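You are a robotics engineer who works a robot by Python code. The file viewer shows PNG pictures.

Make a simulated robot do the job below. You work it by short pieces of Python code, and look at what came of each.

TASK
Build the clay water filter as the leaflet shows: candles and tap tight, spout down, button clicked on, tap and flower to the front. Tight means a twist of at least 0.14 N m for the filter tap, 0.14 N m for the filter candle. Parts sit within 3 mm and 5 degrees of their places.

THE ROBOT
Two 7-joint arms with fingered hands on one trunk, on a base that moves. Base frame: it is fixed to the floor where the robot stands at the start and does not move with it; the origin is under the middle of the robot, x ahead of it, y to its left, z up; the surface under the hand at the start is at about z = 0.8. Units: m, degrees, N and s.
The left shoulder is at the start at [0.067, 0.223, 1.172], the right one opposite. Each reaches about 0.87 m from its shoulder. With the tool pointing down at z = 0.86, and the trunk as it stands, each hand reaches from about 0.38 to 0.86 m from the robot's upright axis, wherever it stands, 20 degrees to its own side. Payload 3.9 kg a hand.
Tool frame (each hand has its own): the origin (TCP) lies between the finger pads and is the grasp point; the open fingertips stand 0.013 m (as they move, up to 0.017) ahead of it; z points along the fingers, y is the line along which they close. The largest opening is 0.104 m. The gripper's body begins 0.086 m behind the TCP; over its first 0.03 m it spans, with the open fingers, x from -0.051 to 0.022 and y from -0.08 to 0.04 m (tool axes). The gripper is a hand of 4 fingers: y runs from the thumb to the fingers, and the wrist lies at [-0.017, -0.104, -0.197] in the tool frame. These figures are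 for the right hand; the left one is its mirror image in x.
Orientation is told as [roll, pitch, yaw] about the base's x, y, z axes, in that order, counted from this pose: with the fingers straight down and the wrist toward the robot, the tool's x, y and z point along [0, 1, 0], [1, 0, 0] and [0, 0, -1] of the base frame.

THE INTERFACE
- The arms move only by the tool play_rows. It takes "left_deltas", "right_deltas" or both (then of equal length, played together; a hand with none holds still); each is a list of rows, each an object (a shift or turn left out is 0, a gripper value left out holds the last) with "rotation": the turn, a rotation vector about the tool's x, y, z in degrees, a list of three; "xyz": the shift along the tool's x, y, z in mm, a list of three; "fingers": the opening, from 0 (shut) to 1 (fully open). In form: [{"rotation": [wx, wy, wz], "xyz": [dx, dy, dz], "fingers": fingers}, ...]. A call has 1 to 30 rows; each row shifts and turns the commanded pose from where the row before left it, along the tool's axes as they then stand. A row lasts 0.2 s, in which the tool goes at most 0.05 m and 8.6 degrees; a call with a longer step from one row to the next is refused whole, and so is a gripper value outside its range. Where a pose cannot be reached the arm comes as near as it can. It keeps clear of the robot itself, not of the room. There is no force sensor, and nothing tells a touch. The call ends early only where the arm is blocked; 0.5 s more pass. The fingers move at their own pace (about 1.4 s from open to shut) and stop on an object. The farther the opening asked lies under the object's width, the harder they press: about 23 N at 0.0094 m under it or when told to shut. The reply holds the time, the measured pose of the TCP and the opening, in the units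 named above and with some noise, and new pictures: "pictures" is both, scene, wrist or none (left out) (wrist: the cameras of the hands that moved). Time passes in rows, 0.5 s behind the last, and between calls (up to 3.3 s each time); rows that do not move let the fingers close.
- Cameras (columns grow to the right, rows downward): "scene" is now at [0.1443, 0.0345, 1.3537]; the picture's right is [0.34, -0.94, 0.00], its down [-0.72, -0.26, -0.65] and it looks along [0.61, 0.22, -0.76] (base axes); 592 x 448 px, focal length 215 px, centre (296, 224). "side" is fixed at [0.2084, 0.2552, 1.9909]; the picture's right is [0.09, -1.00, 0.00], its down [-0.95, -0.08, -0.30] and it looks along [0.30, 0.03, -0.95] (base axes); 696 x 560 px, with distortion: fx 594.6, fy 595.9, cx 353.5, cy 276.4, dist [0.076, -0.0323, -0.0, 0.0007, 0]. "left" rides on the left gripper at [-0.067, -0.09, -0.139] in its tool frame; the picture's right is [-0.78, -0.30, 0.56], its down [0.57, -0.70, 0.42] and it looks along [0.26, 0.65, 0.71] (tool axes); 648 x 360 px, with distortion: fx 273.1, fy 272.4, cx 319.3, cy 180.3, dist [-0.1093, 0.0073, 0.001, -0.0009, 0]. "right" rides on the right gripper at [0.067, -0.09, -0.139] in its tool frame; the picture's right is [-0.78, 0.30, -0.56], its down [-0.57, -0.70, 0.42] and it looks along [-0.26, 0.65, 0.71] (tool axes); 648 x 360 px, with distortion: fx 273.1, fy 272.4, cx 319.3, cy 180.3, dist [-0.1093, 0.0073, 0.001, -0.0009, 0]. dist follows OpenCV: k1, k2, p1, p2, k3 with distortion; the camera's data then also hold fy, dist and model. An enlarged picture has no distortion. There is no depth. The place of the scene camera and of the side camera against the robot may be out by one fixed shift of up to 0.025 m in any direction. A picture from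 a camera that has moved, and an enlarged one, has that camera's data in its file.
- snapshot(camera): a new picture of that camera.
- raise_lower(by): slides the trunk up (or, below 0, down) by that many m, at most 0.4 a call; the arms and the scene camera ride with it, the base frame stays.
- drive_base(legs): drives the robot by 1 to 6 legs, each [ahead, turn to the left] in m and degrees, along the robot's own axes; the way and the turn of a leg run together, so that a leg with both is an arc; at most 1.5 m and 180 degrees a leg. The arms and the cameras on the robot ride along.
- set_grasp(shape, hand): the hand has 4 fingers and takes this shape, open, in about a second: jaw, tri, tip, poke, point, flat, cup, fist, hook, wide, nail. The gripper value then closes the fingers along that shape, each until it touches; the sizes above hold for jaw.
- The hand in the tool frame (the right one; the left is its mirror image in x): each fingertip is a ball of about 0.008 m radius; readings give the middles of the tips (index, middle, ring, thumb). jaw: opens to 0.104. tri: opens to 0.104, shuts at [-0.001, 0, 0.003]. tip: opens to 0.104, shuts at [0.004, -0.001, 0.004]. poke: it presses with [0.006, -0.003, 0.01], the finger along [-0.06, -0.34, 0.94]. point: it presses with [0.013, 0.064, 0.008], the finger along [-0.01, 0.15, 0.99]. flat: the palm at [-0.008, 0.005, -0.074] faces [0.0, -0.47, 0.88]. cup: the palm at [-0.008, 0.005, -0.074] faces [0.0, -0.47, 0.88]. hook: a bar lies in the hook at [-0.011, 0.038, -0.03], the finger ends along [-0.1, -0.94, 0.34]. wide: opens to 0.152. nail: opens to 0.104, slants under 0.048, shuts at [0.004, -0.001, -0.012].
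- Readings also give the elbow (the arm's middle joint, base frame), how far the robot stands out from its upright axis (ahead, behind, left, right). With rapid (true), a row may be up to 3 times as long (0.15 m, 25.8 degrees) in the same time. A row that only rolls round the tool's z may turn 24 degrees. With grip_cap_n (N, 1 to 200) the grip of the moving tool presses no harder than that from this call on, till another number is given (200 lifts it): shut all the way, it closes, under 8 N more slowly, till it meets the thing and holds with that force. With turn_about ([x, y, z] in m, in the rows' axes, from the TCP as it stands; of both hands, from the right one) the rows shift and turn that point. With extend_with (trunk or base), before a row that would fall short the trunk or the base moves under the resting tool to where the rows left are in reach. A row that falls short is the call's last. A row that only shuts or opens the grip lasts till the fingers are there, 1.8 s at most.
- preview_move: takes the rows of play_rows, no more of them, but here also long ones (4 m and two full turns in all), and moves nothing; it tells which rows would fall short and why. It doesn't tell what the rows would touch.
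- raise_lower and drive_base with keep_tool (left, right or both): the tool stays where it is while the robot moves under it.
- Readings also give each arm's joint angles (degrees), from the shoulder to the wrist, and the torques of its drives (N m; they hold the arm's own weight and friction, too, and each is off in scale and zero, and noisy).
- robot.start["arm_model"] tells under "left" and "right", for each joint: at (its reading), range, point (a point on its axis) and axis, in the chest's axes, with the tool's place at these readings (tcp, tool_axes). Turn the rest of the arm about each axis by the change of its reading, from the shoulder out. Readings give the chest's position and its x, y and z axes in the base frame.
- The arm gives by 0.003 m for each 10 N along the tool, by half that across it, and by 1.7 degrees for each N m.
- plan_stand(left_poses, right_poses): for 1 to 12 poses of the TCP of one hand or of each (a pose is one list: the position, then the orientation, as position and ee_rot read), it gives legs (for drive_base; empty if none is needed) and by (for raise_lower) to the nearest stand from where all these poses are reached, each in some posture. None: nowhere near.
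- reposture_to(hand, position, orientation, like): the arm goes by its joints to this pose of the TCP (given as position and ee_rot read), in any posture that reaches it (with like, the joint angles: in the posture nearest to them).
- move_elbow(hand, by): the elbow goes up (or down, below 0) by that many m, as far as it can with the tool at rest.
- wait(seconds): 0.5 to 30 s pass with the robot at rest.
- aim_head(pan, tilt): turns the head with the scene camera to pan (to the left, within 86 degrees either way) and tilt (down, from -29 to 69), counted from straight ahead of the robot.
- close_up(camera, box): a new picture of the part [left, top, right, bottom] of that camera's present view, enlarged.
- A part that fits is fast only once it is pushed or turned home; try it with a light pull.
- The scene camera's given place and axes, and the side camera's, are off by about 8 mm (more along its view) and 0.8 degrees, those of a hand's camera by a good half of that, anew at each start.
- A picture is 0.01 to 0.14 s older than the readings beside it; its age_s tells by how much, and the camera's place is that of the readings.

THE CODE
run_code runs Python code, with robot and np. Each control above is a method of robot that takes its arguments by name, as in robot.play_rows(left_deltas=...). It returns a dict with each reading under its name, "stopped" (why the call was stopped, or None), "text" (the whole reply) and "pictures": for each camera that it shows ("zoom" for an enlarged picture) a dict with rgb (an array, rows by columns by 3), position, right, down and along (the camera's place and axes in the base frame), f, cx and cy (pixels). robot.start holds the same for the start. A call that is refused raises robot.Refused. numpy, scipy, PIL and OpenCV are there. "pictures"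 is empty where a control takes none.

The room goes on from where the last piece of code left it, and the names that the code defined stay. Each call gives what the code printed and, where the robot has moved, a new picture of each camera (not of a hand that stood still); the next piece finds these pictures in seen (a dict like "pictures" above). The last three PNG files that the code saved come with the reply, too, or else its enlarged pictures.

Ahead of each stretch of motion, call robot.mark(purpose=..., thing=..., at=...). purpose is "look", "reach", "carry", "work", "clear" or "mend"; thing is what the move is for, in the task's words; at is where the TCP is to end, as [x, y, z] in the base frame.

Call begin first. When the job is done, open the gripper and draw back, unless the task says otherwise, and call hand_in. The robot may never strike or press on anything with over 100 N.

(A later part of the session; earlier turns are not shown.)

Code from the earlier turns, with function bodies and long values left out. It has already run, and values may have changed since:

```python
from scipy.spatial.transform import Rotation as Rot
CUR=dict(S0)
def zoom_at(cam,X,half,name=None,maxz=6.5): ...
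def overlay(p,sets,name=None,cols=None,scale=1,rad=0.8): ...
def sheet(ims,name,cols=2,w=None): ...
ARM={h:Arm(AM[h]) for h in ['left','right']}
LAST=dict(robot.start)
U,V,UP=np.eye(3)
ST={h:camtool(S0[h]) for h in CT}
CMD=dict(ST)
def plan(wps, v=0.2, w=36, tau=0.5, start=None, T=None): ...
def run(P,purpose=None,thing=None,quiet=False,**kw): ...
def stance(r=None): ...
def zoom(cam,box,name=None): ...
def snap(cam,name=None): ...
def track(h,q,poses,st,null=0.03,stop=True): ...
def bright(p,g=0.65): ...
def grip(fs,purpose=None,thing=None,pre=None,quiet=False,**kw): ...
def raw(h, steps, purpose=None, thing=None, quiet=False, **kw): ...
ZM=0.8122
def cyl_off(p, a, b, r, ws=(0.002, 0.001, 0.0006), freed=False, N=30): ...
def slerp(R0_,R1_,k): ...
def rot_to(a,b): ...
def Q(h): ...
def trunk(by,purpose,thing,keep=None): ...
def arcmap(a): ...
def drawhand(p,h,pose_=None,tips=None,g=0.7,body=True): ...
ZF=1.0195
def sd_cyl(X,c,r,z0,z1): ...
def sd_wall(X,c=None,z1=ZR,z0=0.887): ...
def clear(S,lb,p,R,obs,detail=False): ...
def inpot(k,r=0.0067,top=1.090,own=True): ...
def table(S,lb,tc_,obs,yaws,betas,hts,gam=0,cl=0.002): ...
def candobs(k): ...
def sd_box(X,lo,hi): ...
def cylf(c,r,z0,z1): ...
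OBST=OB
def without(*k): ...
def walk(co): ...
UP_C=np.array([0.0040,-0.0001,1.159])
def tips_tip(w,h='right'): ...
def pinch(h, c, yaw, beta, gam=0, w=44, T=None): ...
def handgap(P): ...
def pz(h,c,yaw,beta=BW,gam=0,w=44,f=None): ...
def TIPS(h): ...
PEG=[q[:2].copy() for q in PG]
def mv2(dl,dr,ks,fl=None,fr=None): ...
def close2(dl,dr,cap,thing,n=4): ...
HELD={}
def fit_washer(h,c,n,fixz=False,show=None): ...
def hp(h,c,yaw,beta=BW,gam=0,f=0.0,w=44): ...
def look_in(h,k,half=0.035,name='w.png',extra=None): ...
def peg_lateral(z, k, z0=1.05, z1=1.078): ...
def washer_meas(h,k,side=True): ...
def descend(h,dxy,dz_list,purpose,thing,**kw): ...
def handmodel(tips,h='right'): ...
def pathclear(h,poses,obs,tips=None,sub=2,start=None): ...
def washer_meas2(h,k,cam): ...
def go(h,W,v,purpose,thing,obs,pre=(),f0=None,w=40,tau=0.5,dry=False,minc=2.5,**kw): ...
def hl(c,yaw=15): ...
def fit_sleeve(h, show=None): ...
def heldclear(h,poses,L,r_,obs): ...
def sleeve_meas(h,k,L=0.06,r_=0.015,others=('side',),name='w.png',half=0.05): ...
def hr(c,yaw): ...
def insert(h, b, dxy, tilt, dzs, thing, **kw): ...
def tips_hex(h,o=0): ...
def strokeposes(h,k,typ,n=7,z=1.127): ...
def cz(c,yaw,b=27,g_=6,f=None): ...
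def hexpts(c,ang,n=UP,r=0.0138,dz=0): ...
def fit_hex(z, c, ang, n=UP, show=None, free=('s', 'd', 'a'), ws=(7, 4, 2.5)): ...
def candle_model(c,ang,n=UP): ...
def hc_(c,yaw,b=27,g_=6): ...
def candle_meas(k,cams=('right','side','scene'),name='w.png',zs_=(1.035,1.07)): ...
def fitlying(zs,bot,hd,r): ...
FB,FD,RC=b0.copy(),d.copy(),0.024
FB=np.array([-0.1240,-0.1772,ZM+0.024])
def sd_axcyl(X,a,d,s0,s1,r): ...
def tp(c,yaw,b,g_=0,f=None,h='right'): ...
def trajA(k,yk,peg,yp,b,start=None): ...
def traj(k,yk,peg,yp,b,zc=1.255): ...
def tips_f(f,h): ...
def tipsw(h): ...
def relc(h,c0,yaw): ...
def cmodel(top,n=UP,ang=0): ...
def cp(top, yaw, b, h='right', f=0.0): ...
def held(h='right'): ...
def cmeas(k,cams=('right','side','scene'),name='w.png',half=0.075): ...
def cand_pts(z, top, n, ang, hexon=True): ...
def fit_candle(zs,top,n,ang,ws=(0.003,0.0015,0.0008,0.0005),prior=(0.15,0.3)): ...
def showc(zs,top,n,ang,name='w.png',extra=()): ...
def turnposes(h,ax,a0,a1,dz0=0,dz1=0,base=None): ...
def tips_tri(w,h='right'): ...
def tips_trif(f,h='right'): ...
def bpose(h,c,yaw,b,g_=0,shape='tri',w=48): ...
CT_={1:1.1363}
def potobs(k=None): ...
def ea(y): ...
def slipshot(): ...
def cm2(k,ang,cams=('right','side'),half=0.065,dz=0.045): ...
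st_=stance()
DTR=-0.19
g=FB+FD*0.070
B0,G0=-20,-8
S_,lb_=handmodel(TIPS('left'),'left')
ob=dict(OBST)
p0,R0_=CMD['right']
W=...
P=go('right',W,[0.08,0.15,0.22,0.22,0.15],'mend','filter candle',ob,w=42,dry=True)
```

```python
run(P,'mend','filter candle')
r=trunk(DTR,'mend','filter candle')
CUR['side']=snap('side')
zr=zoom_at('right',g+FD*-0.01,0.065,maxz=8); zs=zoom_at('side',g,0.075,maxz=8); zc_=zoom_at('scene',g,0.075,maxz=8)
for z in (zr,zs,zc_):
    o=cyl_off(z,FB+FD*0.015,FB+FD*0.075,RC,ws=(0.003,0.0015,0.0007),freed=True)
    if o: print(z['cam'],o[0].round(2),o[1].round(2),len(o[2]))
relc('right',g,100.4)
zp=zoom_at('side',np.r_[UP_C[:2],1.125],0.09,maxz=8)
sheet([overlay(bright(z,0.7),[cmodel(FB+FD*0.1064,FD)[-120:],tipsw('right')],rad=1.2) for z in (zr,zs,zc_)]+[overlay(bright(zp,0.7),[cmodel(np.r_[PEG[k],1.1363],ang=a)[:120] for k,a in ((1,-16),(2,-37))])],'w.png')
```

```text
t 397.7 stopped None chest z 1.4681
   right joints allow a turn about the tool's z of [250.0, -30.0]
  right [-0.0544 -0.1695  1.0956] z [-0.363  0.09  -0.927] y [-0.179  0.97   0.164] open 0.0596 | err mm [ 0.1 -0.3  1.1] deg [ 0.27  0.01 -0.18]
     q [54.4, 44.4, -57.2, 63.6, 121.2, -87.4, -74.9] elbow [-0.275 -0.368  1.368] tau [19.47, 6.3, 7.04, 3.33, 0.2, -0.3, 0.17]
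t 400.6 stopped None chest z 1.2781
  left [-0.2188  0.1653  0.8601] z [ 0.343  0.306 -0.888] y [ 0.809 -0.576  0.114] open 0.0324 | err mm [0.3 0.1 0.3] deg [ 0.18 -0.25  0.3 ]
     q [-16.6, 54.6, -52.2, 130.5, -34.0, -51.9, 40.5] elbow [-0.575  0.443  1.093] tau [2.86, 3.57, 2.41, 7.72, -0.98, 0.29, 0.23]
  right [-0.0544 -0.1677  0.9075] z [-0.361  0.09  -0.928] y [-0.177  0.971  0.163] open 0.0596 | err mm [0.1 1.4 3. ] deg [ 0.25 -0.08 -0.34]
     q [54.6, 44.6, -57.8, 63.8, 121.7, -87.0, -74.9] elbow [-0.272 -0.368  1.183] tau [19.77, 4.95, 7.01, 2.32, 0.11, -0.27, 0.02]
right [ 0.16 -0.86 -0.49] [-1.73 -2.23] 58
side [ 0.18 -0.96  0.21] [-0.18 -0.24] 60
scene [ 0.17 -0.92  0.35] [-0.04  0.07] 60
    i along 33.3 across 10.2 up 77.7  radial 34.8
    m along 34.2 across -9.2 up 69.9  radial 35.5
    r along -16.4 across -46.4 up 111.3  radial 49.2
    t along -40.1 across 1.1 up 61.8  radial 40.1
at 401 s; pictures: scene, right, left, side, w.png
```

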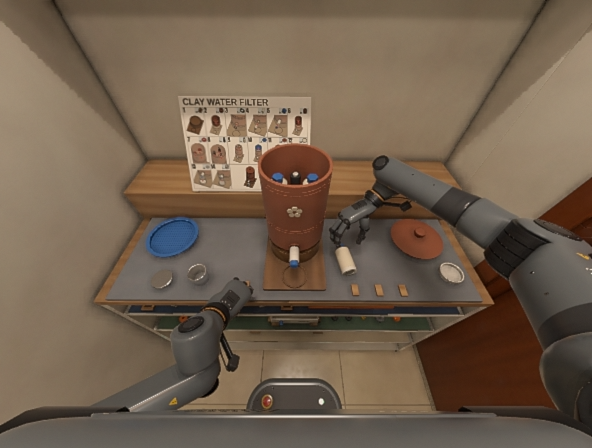

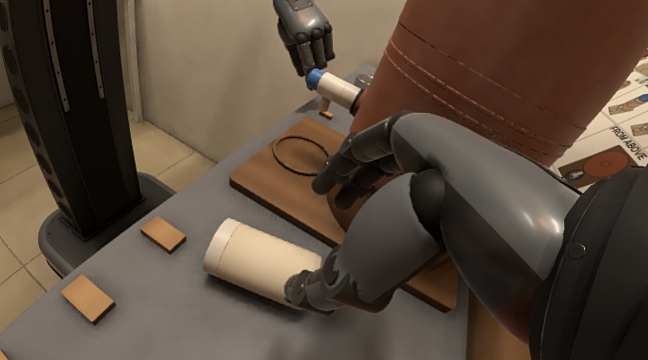

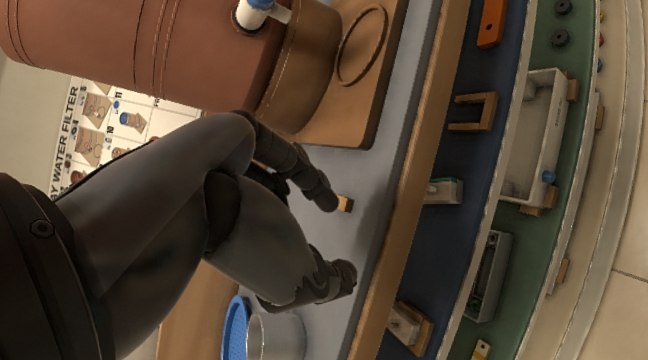

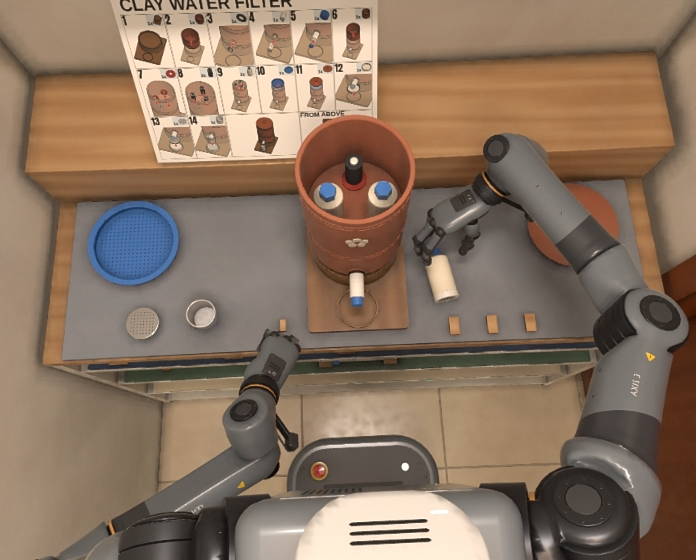

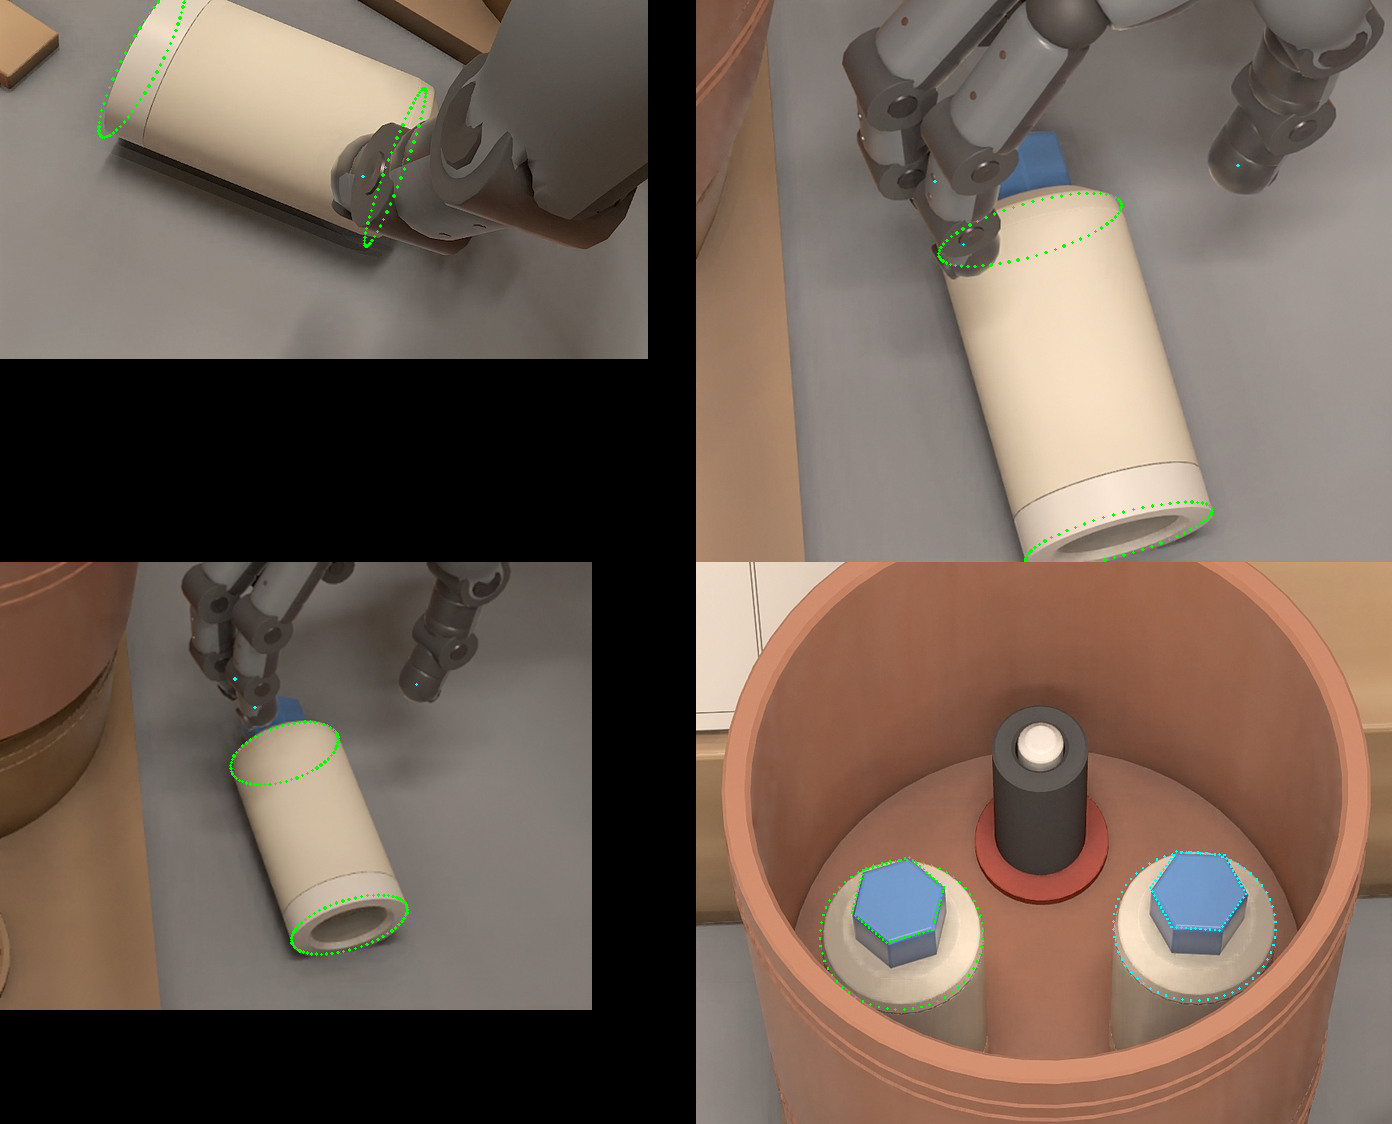

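```python
ob=dict(OBST); ob['fallen']=lambda X:np.minimum(sd_axcyl(X,FB,FD,0.08,0.1064,0.0145),sd_axcyl(X,FB,FD,0.0,0.088,0.022))
W=[tp(g+[0,0,0.035],100.4,B0,G0,f=0.58),tp(g+[0,0,0.0],100.4,B0,G0,f=0.58)]
P=go('right',W,[0.1,0.06],'mend','filter candle',ob)
CUR['side']=snap('side')
zr=zoom_at('right',g+FD*-0.02,0.065,maxz=8); zs=zoom_at('side',g-FD*0.015,0.065,maxz=8); zc_=zoom_at('scene',g,0.075,maxz=8)
for z in (zr,zs,zc_):
    o=cyl_off(z,FB+FD*0.015,FB+FD*0.06,RC,ws=(0.003,0.0015,0.0007),freed=True)
    if o: print(z['cam'],o[0].round(2),o[1].round(2),len(o[2]))
relc('right',g,100.4)
sheet([overlay(bright(z,0.7),[cmodel(FB+FD*0.1064,FD)[-120:],tipsw('right')],rad=1.2) for z in (zr,zs,zc_)],'w.png')
```

```text
7 every row is in reach (8.0, 'fallen', 'ttip', 5)
right worst err 0.0000 margin 27.60
t 402.3 stopped None chest z 1.2781
   right joints allow a turn about the tool's z of [230.0, -10.0]
  right [-0.0538 -0.1637  0.8395] z [-0.362  0.089 -0.928] y [-0.176  0.971  0.162] open 0.0596 | err mm [0.7 0.4 0. ] deg [ 0.18 -0.05 -0.38]
     q [53.2, 34.4, -58.1, 48.5, 117.2, -86.9, -83.4] elbow [-0.264 -0.328  1.153] tau [20.12, 5.54, 5.76, 3.15, 0.28, -0.47, 0.18]
[[9.9, 37.1, 3.2], [-11.0, 36.8, 4.0], [-29.4, -6.3, -54.8], [0.0, -37.9, 3.5]]
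right [ 0.14 -0.77 -0.62] [ 0.55 -0.12] 46
side [ 0.18 -0.96  0.21] [-0.17 -0.19] 60
scene [ 0.17 -0.92  0.35] [-0.03  0.11] 60
    i along 37.1 across 8.8 up 9.7  radial 38.2
    m along 38.0 across -10.6 up 1.9  radial 39.5
    r along -12.5 across -47.7 up 43.3  radial 49.4
    t along -36.3 across -0.2 up -6.1  radial 36.3
at 402 s; pictures: scene, right, side, w.png
```

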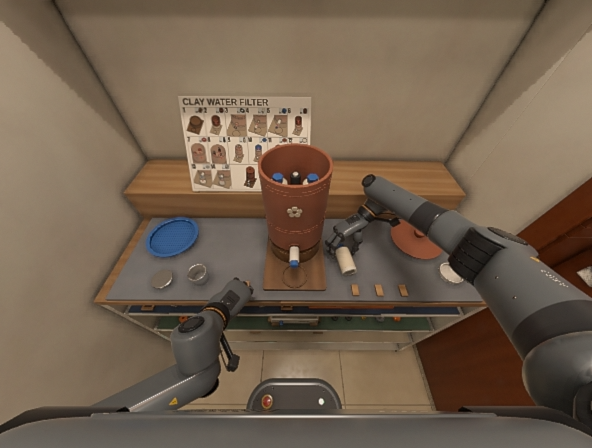

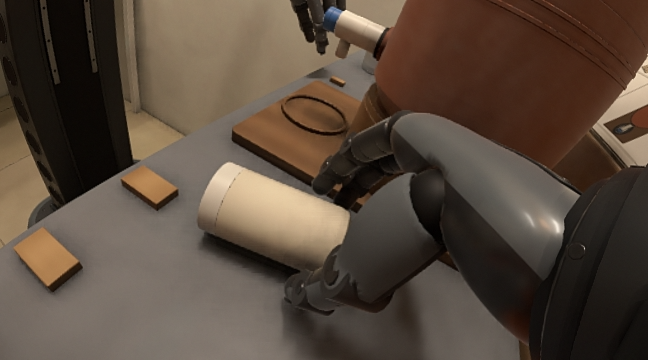

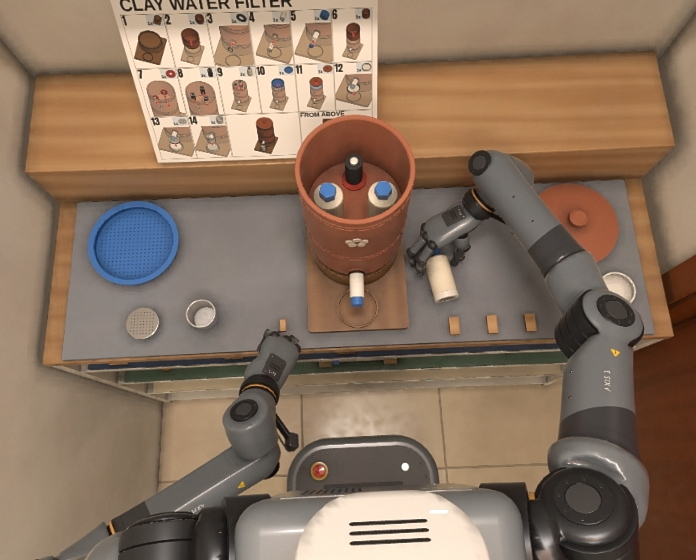

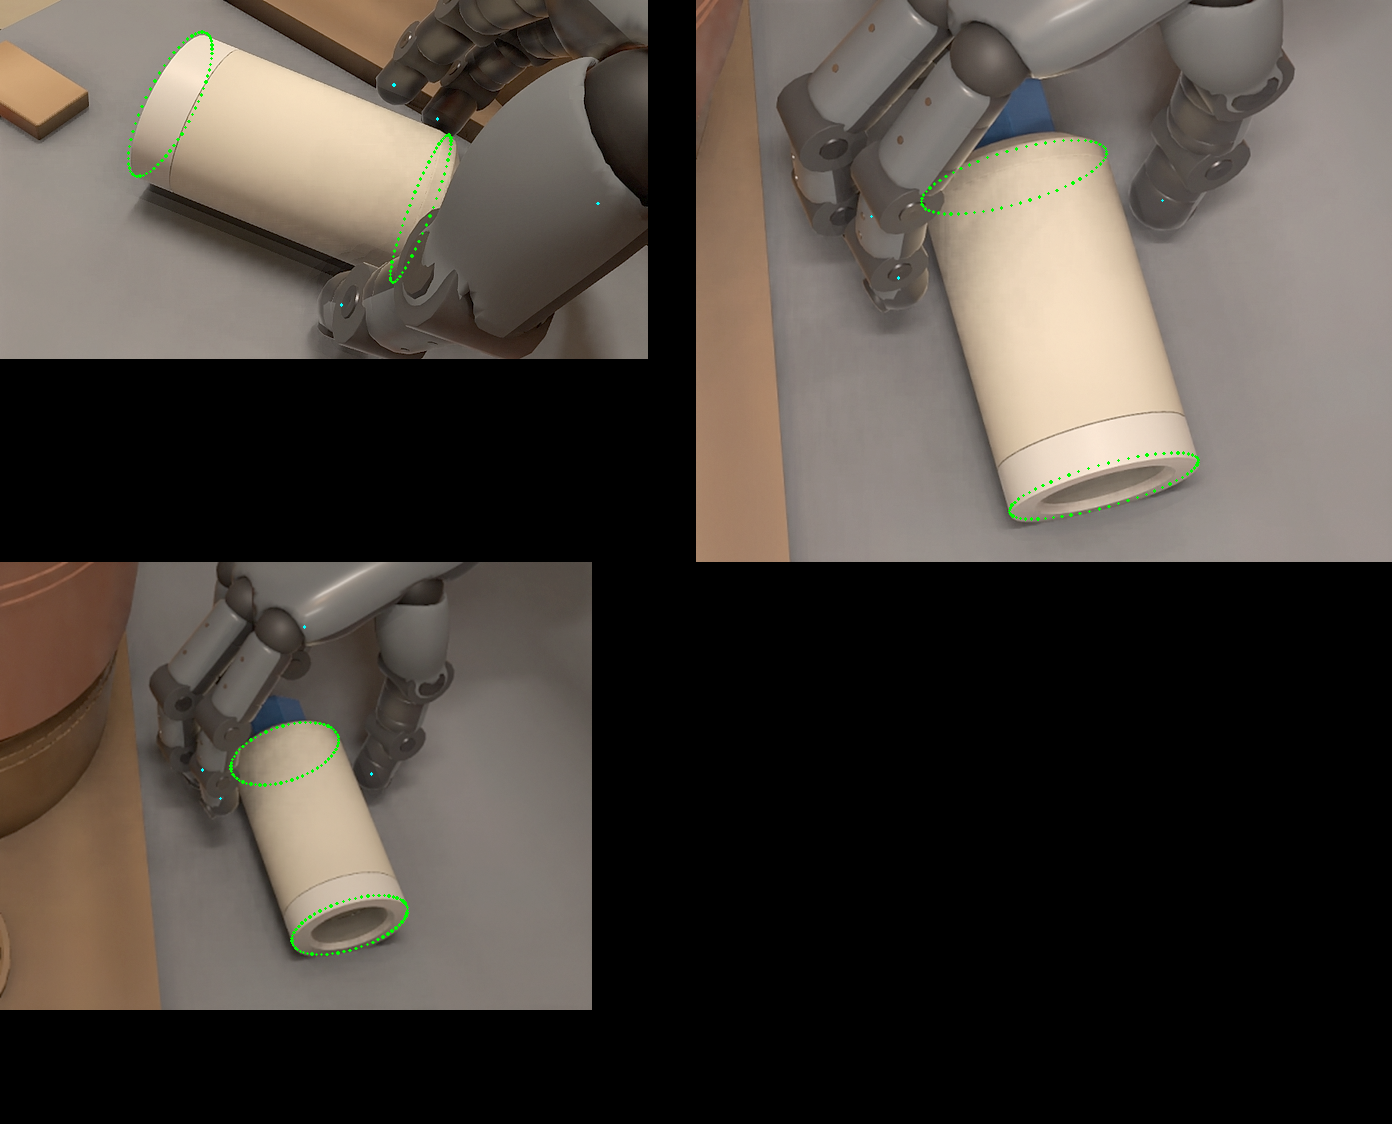

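```python
e1,e2=ea(100.4); d=-5*FD-0.7*e1
S_,lb_=handmodel(TIPS('right')); print(clear(S_,lb_,ST['right'][0]+d/1000,ST['right'][1],{'f':lambda X:sd_axcyl(X,FB,FD,0.08,0.1064,0.0145)},True))
r=close2(None,d,18,'filter candle',n=2)
relc('right',g,100.4); CUR['side']=snap('side')
zr=zoom_at('right',g+FD*-0.02,0.065,maxz=8); zs=zoom_at('side',g-FD*0.015,0.065,maxz=8); zc_=zoom_at('scene',g,0.075,maxz=8)
for z in (zr,zs,zc_):
    o=cyl_off(z,FB+FD*0.015,FB+FD*0.05,RC,ws=(0.003,0.0015,0.0007),freed=True)
    if o: print(z['cam'],o[0].round(2),o[1].round(2),len(o[2]))
def slipshot(): return zoom('right',[170,140,440,290])
s0=slipshot()
sheet([overlay(bright(z,0.7),[cmodel(FB+FD*0.1064,FD)[-120:],tipsw('right')],rad=1.2) for z in (zr,zs,zc_)]+[bright(s0,0.7)],'w.png')
```

```text
(np.float64(7.1), 'f', 'r2')
t 404.8 stopped None chest z 1.2781
   right joints allow a turn about the tool's z of [230.0, -10.0]
  right [-0.0594 -0.1644  0.842 ] z [-0.363  0.092 -0.927] y [-0.175  0.971  0.165] open 0.0386 | err mm [-0.2  1.4  2.5] deg [ 0.35  0.03 -0.39]
     q [52.3, 36.1, -58.1, 51.5, 117.4, -86.2, -82.4] elbow [-0.267 -0.334  1.155] tau [20.29, 5.22, 5.87, 2.85, -0.01, -0.67, 0.0]
[[9.1, 26.1, 4.0], [-11.9, 27.6, 4.0], [-29.6, -6.5, -59.1], [-1.0, -31.6, 3.3]] [[-0.0738, -0.1407, 0.8456], [-0.0542, -0.1945, 0.8334]]
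    i along 26.8 across 14.0 up 9.4  radial 30.3
    m along 29.4 across -5.7 up 2.6  radial 30.0
    r along -13.1 across -43.7 up 49.5  radial 45.7
    t along -29.7 across 4.5 up -2.8  radial 30.0
right [ 0.14 -0.77 -0.62] [-1.45 -1.36] 60
side [ 0.18 -0.96  0.21] [-0.26  0.17] 60
scene [ 0.17 -0.92  0.35] [-0.07  0.52] 60
at 405 s; pictures: scene, right, side, w.png
```

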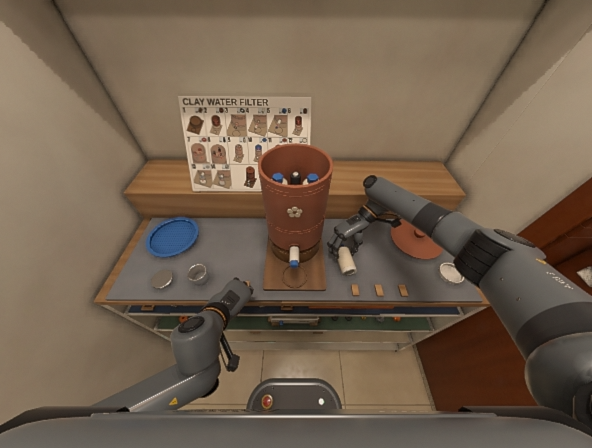

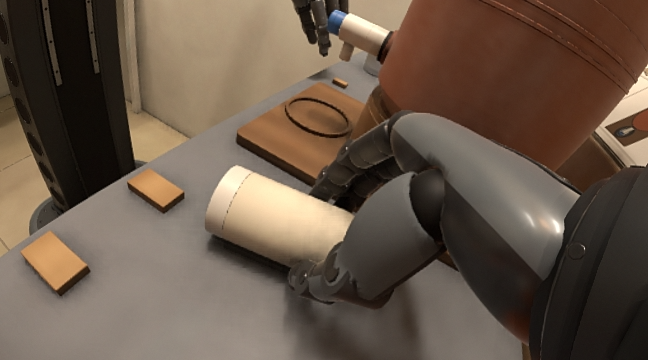

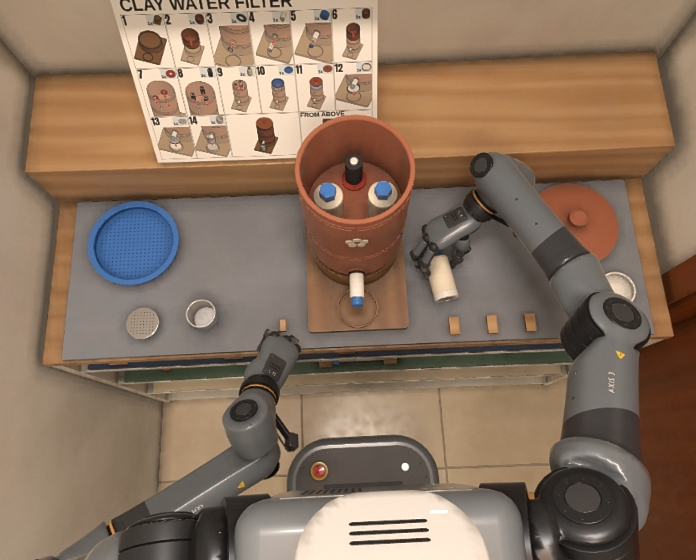

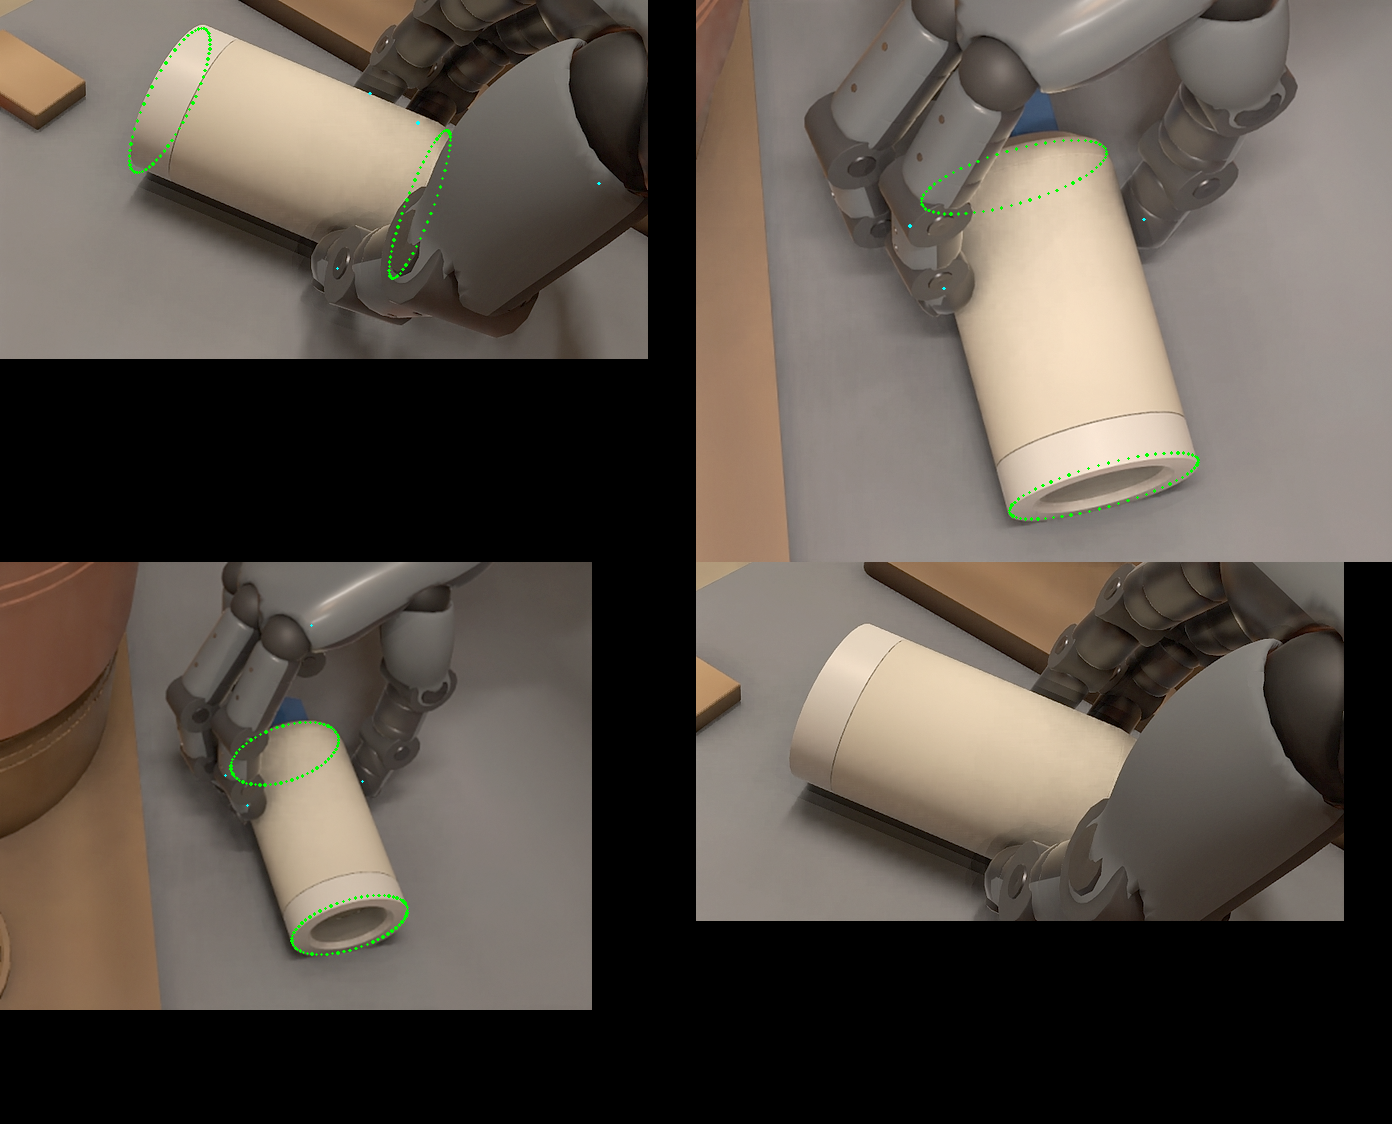

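```python
top=FB+FD*0.1064+np.array([-0.2,1.0,0.8])*0.001; HELD['right']=(ST['right'][1].T@(top-ST['right'][0]),ST['right'][1].T@FD); print(HELD['right'])
OBST.pop('fallen'); ob=dict(OBST)
for j,v_ in enumerate((-0.189,-0.264,-0.339)): ob['blk%d'%j]=(lambda X,v_=v_:sd_box(X,(-0.191,v_-0.008,ZM),(-0.161,v_+0.008,0.822)))
STP=np.array([-0.04,-0.225]); YS=105
def cp(top,yaw,b,h='right',f=0.0):
    R=bpose(h,[0,0,0],yaw,b,0,'tri')[1]; R=rot_to(R@HELD[h][1],UP)@R
    return np.array(top)-R@HELD[h][0],R,f
p0,R0_=CMD['right']; pe,Re,_=cp(np.r_[STP,ZM+0.1064+0.008],YS,70)
W=[(p0+[0,-0.001,0.012],R0_,0.0),(p0+[0.004,-0.02,0.045],slerp(R0_,Re,0.2),0.0),(pe+[-0.004,0.012,0.022],slerp(R0_,Re,0.7),0.0),(pe+[0,0,0.012],Re,0.0),(pe,Re,0.0)]
P=go('right',W,[0.04,0.1,0.1,0.08,0.04],'mend','filter candle',ob,w=34,dry=True)
print([heldclear('right',[q],0.1064,RC,{'mat':ob['mat']})[0] for q in P['right']]); print(heldclear('right',P['right'],0.1064,RC,without('mat')))
```

```text
(array([-0.0398, -0.0006, -0.0092]), array([-0.9403,  0.0031, -0.3403]))
19 every row is in reach (11.5, 'mat', 'ttip', 0)
   r 0 [ 52.  35. -58.  51. 117. -86. -82.] e 0.0000 elbow [-0.27 -0.33  1.15]
   r 8 [ 30.  66. -44. 101. 110. -52. -94.] e 0.0000 elbow [-0.38 -0.47  1.18]
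   r 16 [  -6.   50.  -14.  106.  117.  -37. -155.] e 0.0000 elbow [-0.51 -0.44  1.09]
   r 18 [  -7.   47.  -12.  105.  114.  -39. -155.] e 0.0000 elbow [-0.52 -0.43  1.07]
right worst err 0.0000 margin 16.71
not run
[0.0, 4.6, 10.7, 16.3, 20.6, 22.1, 21.1, 19.8, 19.3, 19.8, 21.1, 22.1, 21.7, 20.3, 19.6, 17.9, 13.9, 9.7, 8.0]
(35.2, 'plate', 0)
at 405 s; pictures: scene, side
```

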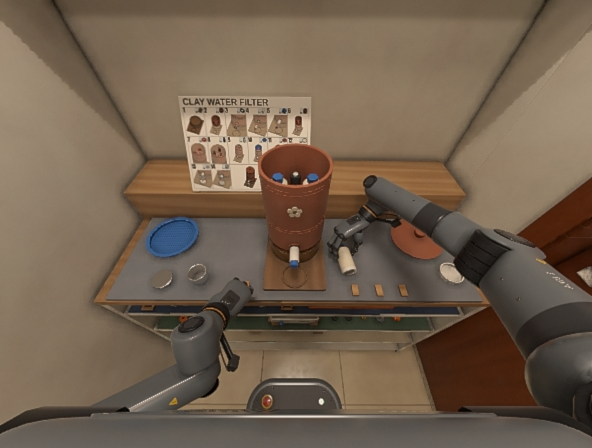

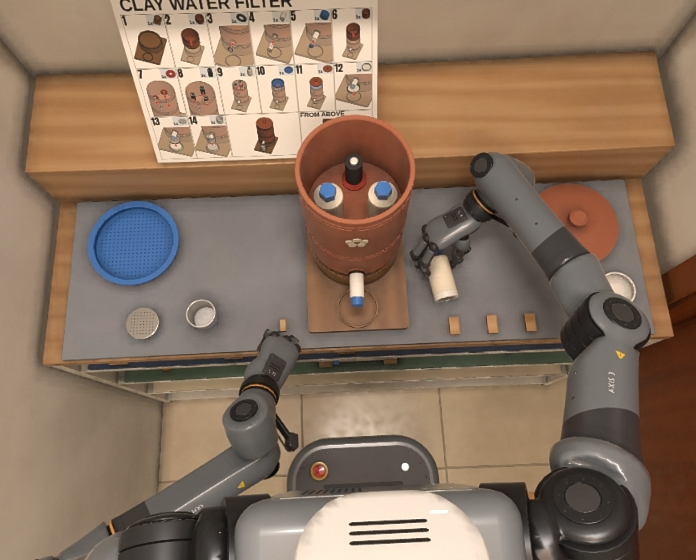

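```python
run(P,'mend','filter candle'); print(TIPS('right').round(1).tolist())
CUR['side']=snap('side'); s1=slipshot(); c_,n_=held(); print(c_,np.degrees(n_[:2]))
Z={cm:zoom_at(cm,c_-n_*0.055,0.07,maxz=8) for cm in ('right','side','scene')}
for cs in (['right'],['side','scene'],['right','side','scene']):
    T_,N_,A_,k1,k2=fit_candle([Z[c] for c in cs],c_,n_,0,prior=(0.5,0.3),ws=(0.004,0.002,0.001,0.0006)); B_=T_-N_*0.1064
    print(cs,'top',((T_-c_)*1000).round(1),'bottom',((B_-np.r_[STP,ZM])*1000).round(1),np.degrees(N_[:2]).round(2),round(A_,1),k1,k2)
showc(list(Z.values()),T_,N_,A_); sheet([bright(s0,0.7),bright(s1,0.7)],'h.png')
```

```text
t 408.9 stopped None chest z 1.2773
   right joints allow a turn about the tool's z of [140.0, -250.0]
  right [-0.0436 -0.2263  0.8877] z [ 0.904  0.256 -0.342] y [-0.269  0.963  0.008] open 0.0384 | err mm [ 1.4 -0.7  1.7] deg [ 0.26  0.19 -0.53]
     q [-4.2, 54.5, -17.2, 104.3, 124.9, -33.8, -159.7] elbow [-0.503 -0.451  1.102] tau [10.61, 7.05, 7.51, 6.73, 0.28, -0.03, -0.01]
[[9.1, 26.1, 4.0], [-11.9, 27.6, 4.0], [-29.2, -3.8, -64.4], [-1.0, -29.8, 3.0]]
[-0.0385 -0.2259  0.9283] [ 0.1872 -0.2653]
['right'] top [-1.2 -0.6 -1.2] bottom [3.7 1.  8.5] [-1.79 -1.35] -8.1 73 85
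['side', 'scene'] top [-0.5 -0.  -0.8] bottom [2.6 0.1 8.9] [-0.84 -0.55] 3.6 141 187
['right', 'side', 'scene'] top [-0.5 -0.1 -1.1] bottom [2.7 0.2 8.6] [-0.89 -0.66] -1.0 190 269
at 409 s; pictures: scene, right, side, w.png, h.png
```

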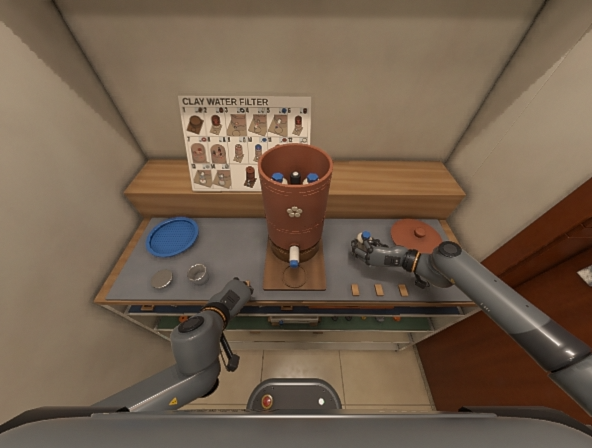

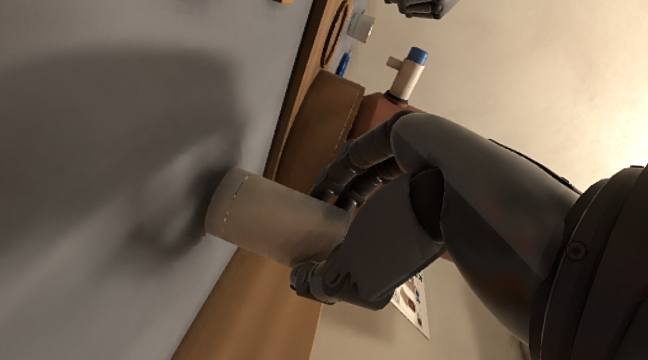

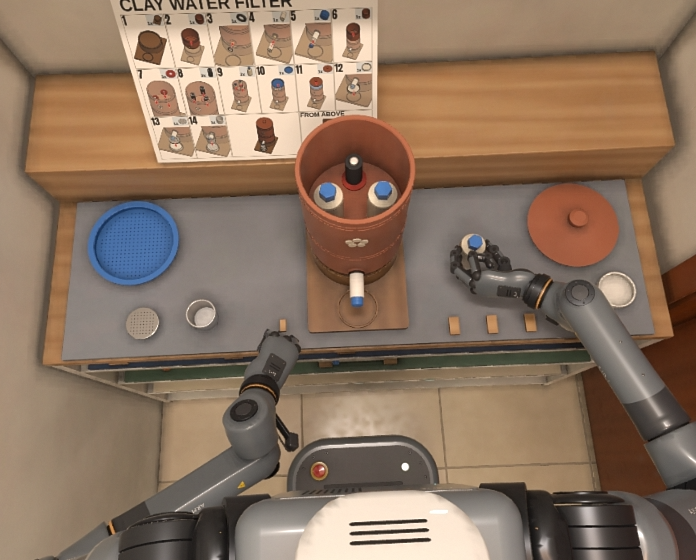

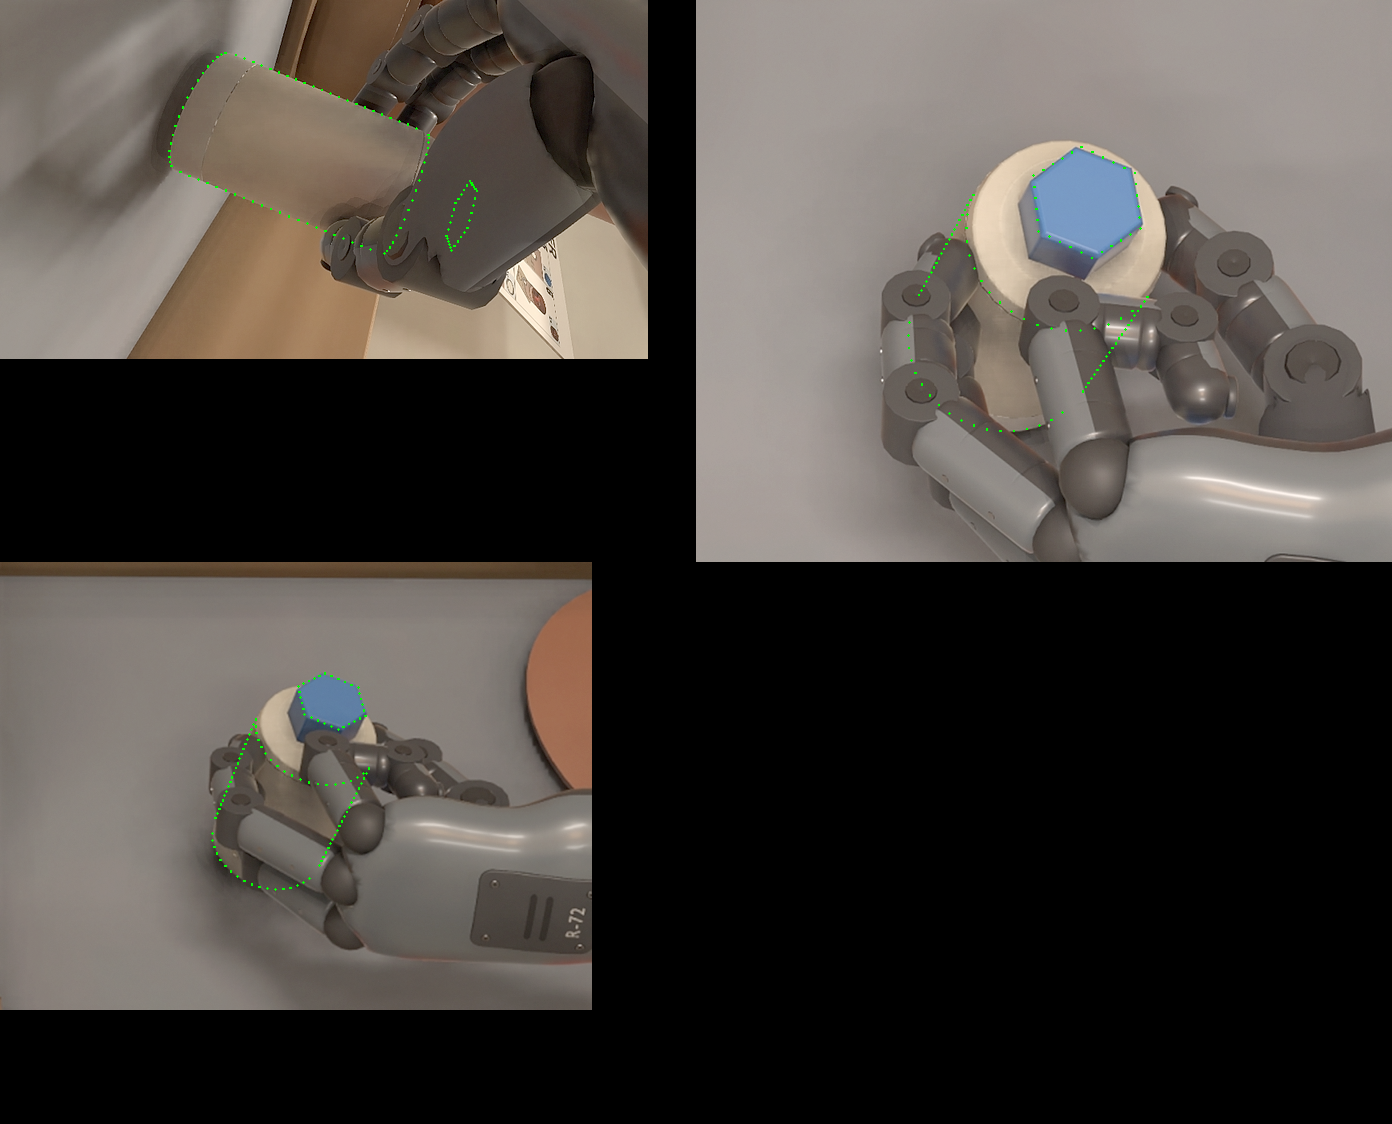

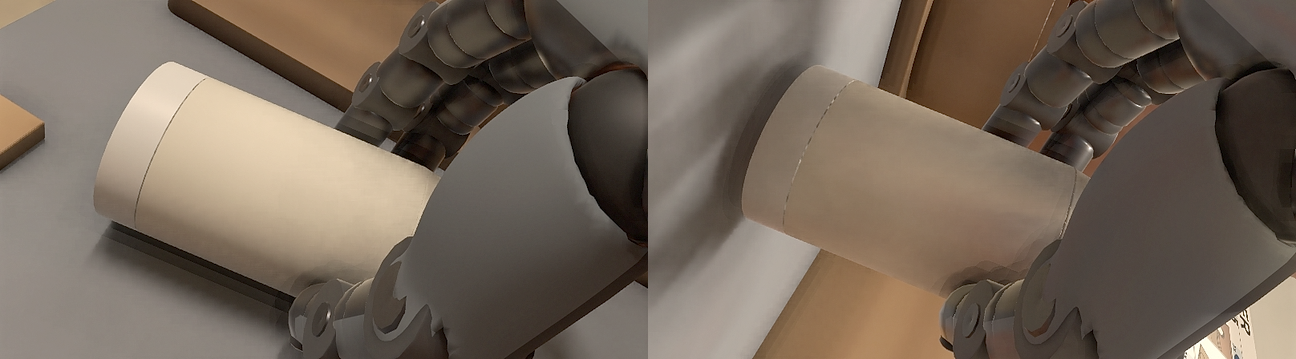

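```python
bcmd=CMD['right'][0]+(B_-ST['right'][0]); tq0=np.array(LAST['right_joint torques'])
p0,R0_=CMD['right']; L=[]
for i,dz in enumerate([1.5,4.5,7,8.6,9.6]):
    k=min(1,(i+1)/2); Rt=Rot.from_rotvec(np.radians([-0.66*k,0.9*k,0])).as_matrix(); L.append((bcmd+Rt@(p0-bcmd)+[0,0,-dz*0.001],Rt@R0_,None))
HELD['right']=(ST['right'][1].T@(T_-ST['right'][0]),ST['right'][1].T@N_)
r=raw('right',L,'mend','filter candle'); print('dtau',(np.array(LAST['right_joint torques'])-tq0).round(2))
CUR['side']=snap('side'); c_,n_=held(); print(c_,np.degrees(n_[:2]))
Z={cm:zoom_at(cm,c_-n_*0.055,0.07,maxz=8) for cm in ('right','side','scene')}
T_,N_,A_,k1,k2=fit_candle(list(Z.values()),c_,n_,-1,prior=(0.5,0.3),ws=(0.002,0.001,0.0006)); B_=T_-N_*0.1064
print('bottom',((B_-np.r_[STP,ZM])*1000).round(1),np.degrees(N_[:2]).round(2),round(A_,1),k1,k2); showc(list(Z.values()),T_,N_,A_)
for b in (22,26,30,34):
    row=[]
    for y in (92,97,102,107):
        S_,lb_=handmodel(tips_trif(0.47)); o=potobs(0); o['own']=cylf(PEG[0],0.0142,ZF,1.1363); row.append(clear(S_,lb_,*bpose('right',np.r_[PEG[0],1.03+0.073],y,b),o,True))
    print(b,[(float(a),b_,c_) for a,b_,c_ in row])
S_,lb_=handmodel(tips_trif(0.58))
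for s in (0.066,0.073,0.08): print(s,[(b,)+tuple(clear(S_,lb_,*bpose('right',np.r_[STP,ZM+s],105,b),{'hex':cylf(STP,0.0142,ZM,0.9186),'b':cylf(STP,0.019,ZM,0.903)},True))[::2] for b in (70,60,50,40,30)])
```

```text
t 410.4 stopped None chest z 1.2773
   right joints allow a turn about the tool's z of [140.0, -250.0]
  right [-0.0427 -0.2258  0.88  ] z [ 0.901  0.253 -0.352] y [-0.269  0.963  0.001] open 0.0385 | err mm [ 1.2 -0.9  3.5] deg [ 0.37 -0.26 -0.54]
     q [-3.5, 53.8, -18.1, 103.2, 124.0, -33.9, -159.6] elbow [-0.505 -0.448  1.1  ] tau [7.4, 6.46, 6.19, 4.72, 0.18, -0.35, 0.09]
   tips [[9.1, 26.1, 4.0], [-11.9, 27.6, 4.0], [-29.2, -3.8, -64.4], [-1.6, -31.0, 2.5]]
dtau [-3.21 -0.59 -1.32 -2.01 -0.1  -0.32  0.1 ]
[-0.0378 -0.2251  0.9194] [-0.4383 -0.1168]
bottom [ 3.5 -0.1  1.1] [-0.48  0.31] 2.0 219 279
22 [(3.4, 'wall', 'mDIP'), (6.1, 'wall', 'rPIP'), (7.8, 'wall', 'rPIP'), (4.9, 'wall', 'tMCP')]
26 [(4.2, 'wall', 'mDIP'), (7.1, 'wall', 'mDIP'), (7.8, 'own', 'rPIP'), (6.3, 'wall', 'tIP')]
30 [(5.0, 'wall', 'mDIP'), (7.6, 'own', 'rPIP'), (7.3, 'body1', 'iPIP'), (5.0, 'body1', 'iPIP')]
34 [(5.9, 'wall', 'mDIP'), (7.6, 'own', 'rPIP'), (4.6, 'body1', 'iPIP'), (2.8, 'body1', 'iPIP')]
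0.066 [(70, np.float64(8.8), 'r2'), (60, np.float64(4.0), 'r2'), (50, np.float64(1.9), 'rDIP'), (40, np.float64(2.0), 'rPIP'), (30, np.float64(2.0), 'rPIP')]
0.073 [(70, np.float64(11.4), 'ttip'), (60, np.float64(9.5), 'rDIP'), (50, np.float64(7.9), 'rPIP'), (40, np.float64(7.5), 'rPIP'), (30, np.float64(7.6), 'rPIP')]
0.08 [(70, np.float64(11.4), 'ttip'), (60, np.float64(11.4), 'ttip'), (50, np.float64(11.4), 'ttip'), (40, np.float64(11.4), 'ttip'), (30, np.float64(11.4), 'ttip')]
at 410 s; pictures: scene, right, side, w.png
```

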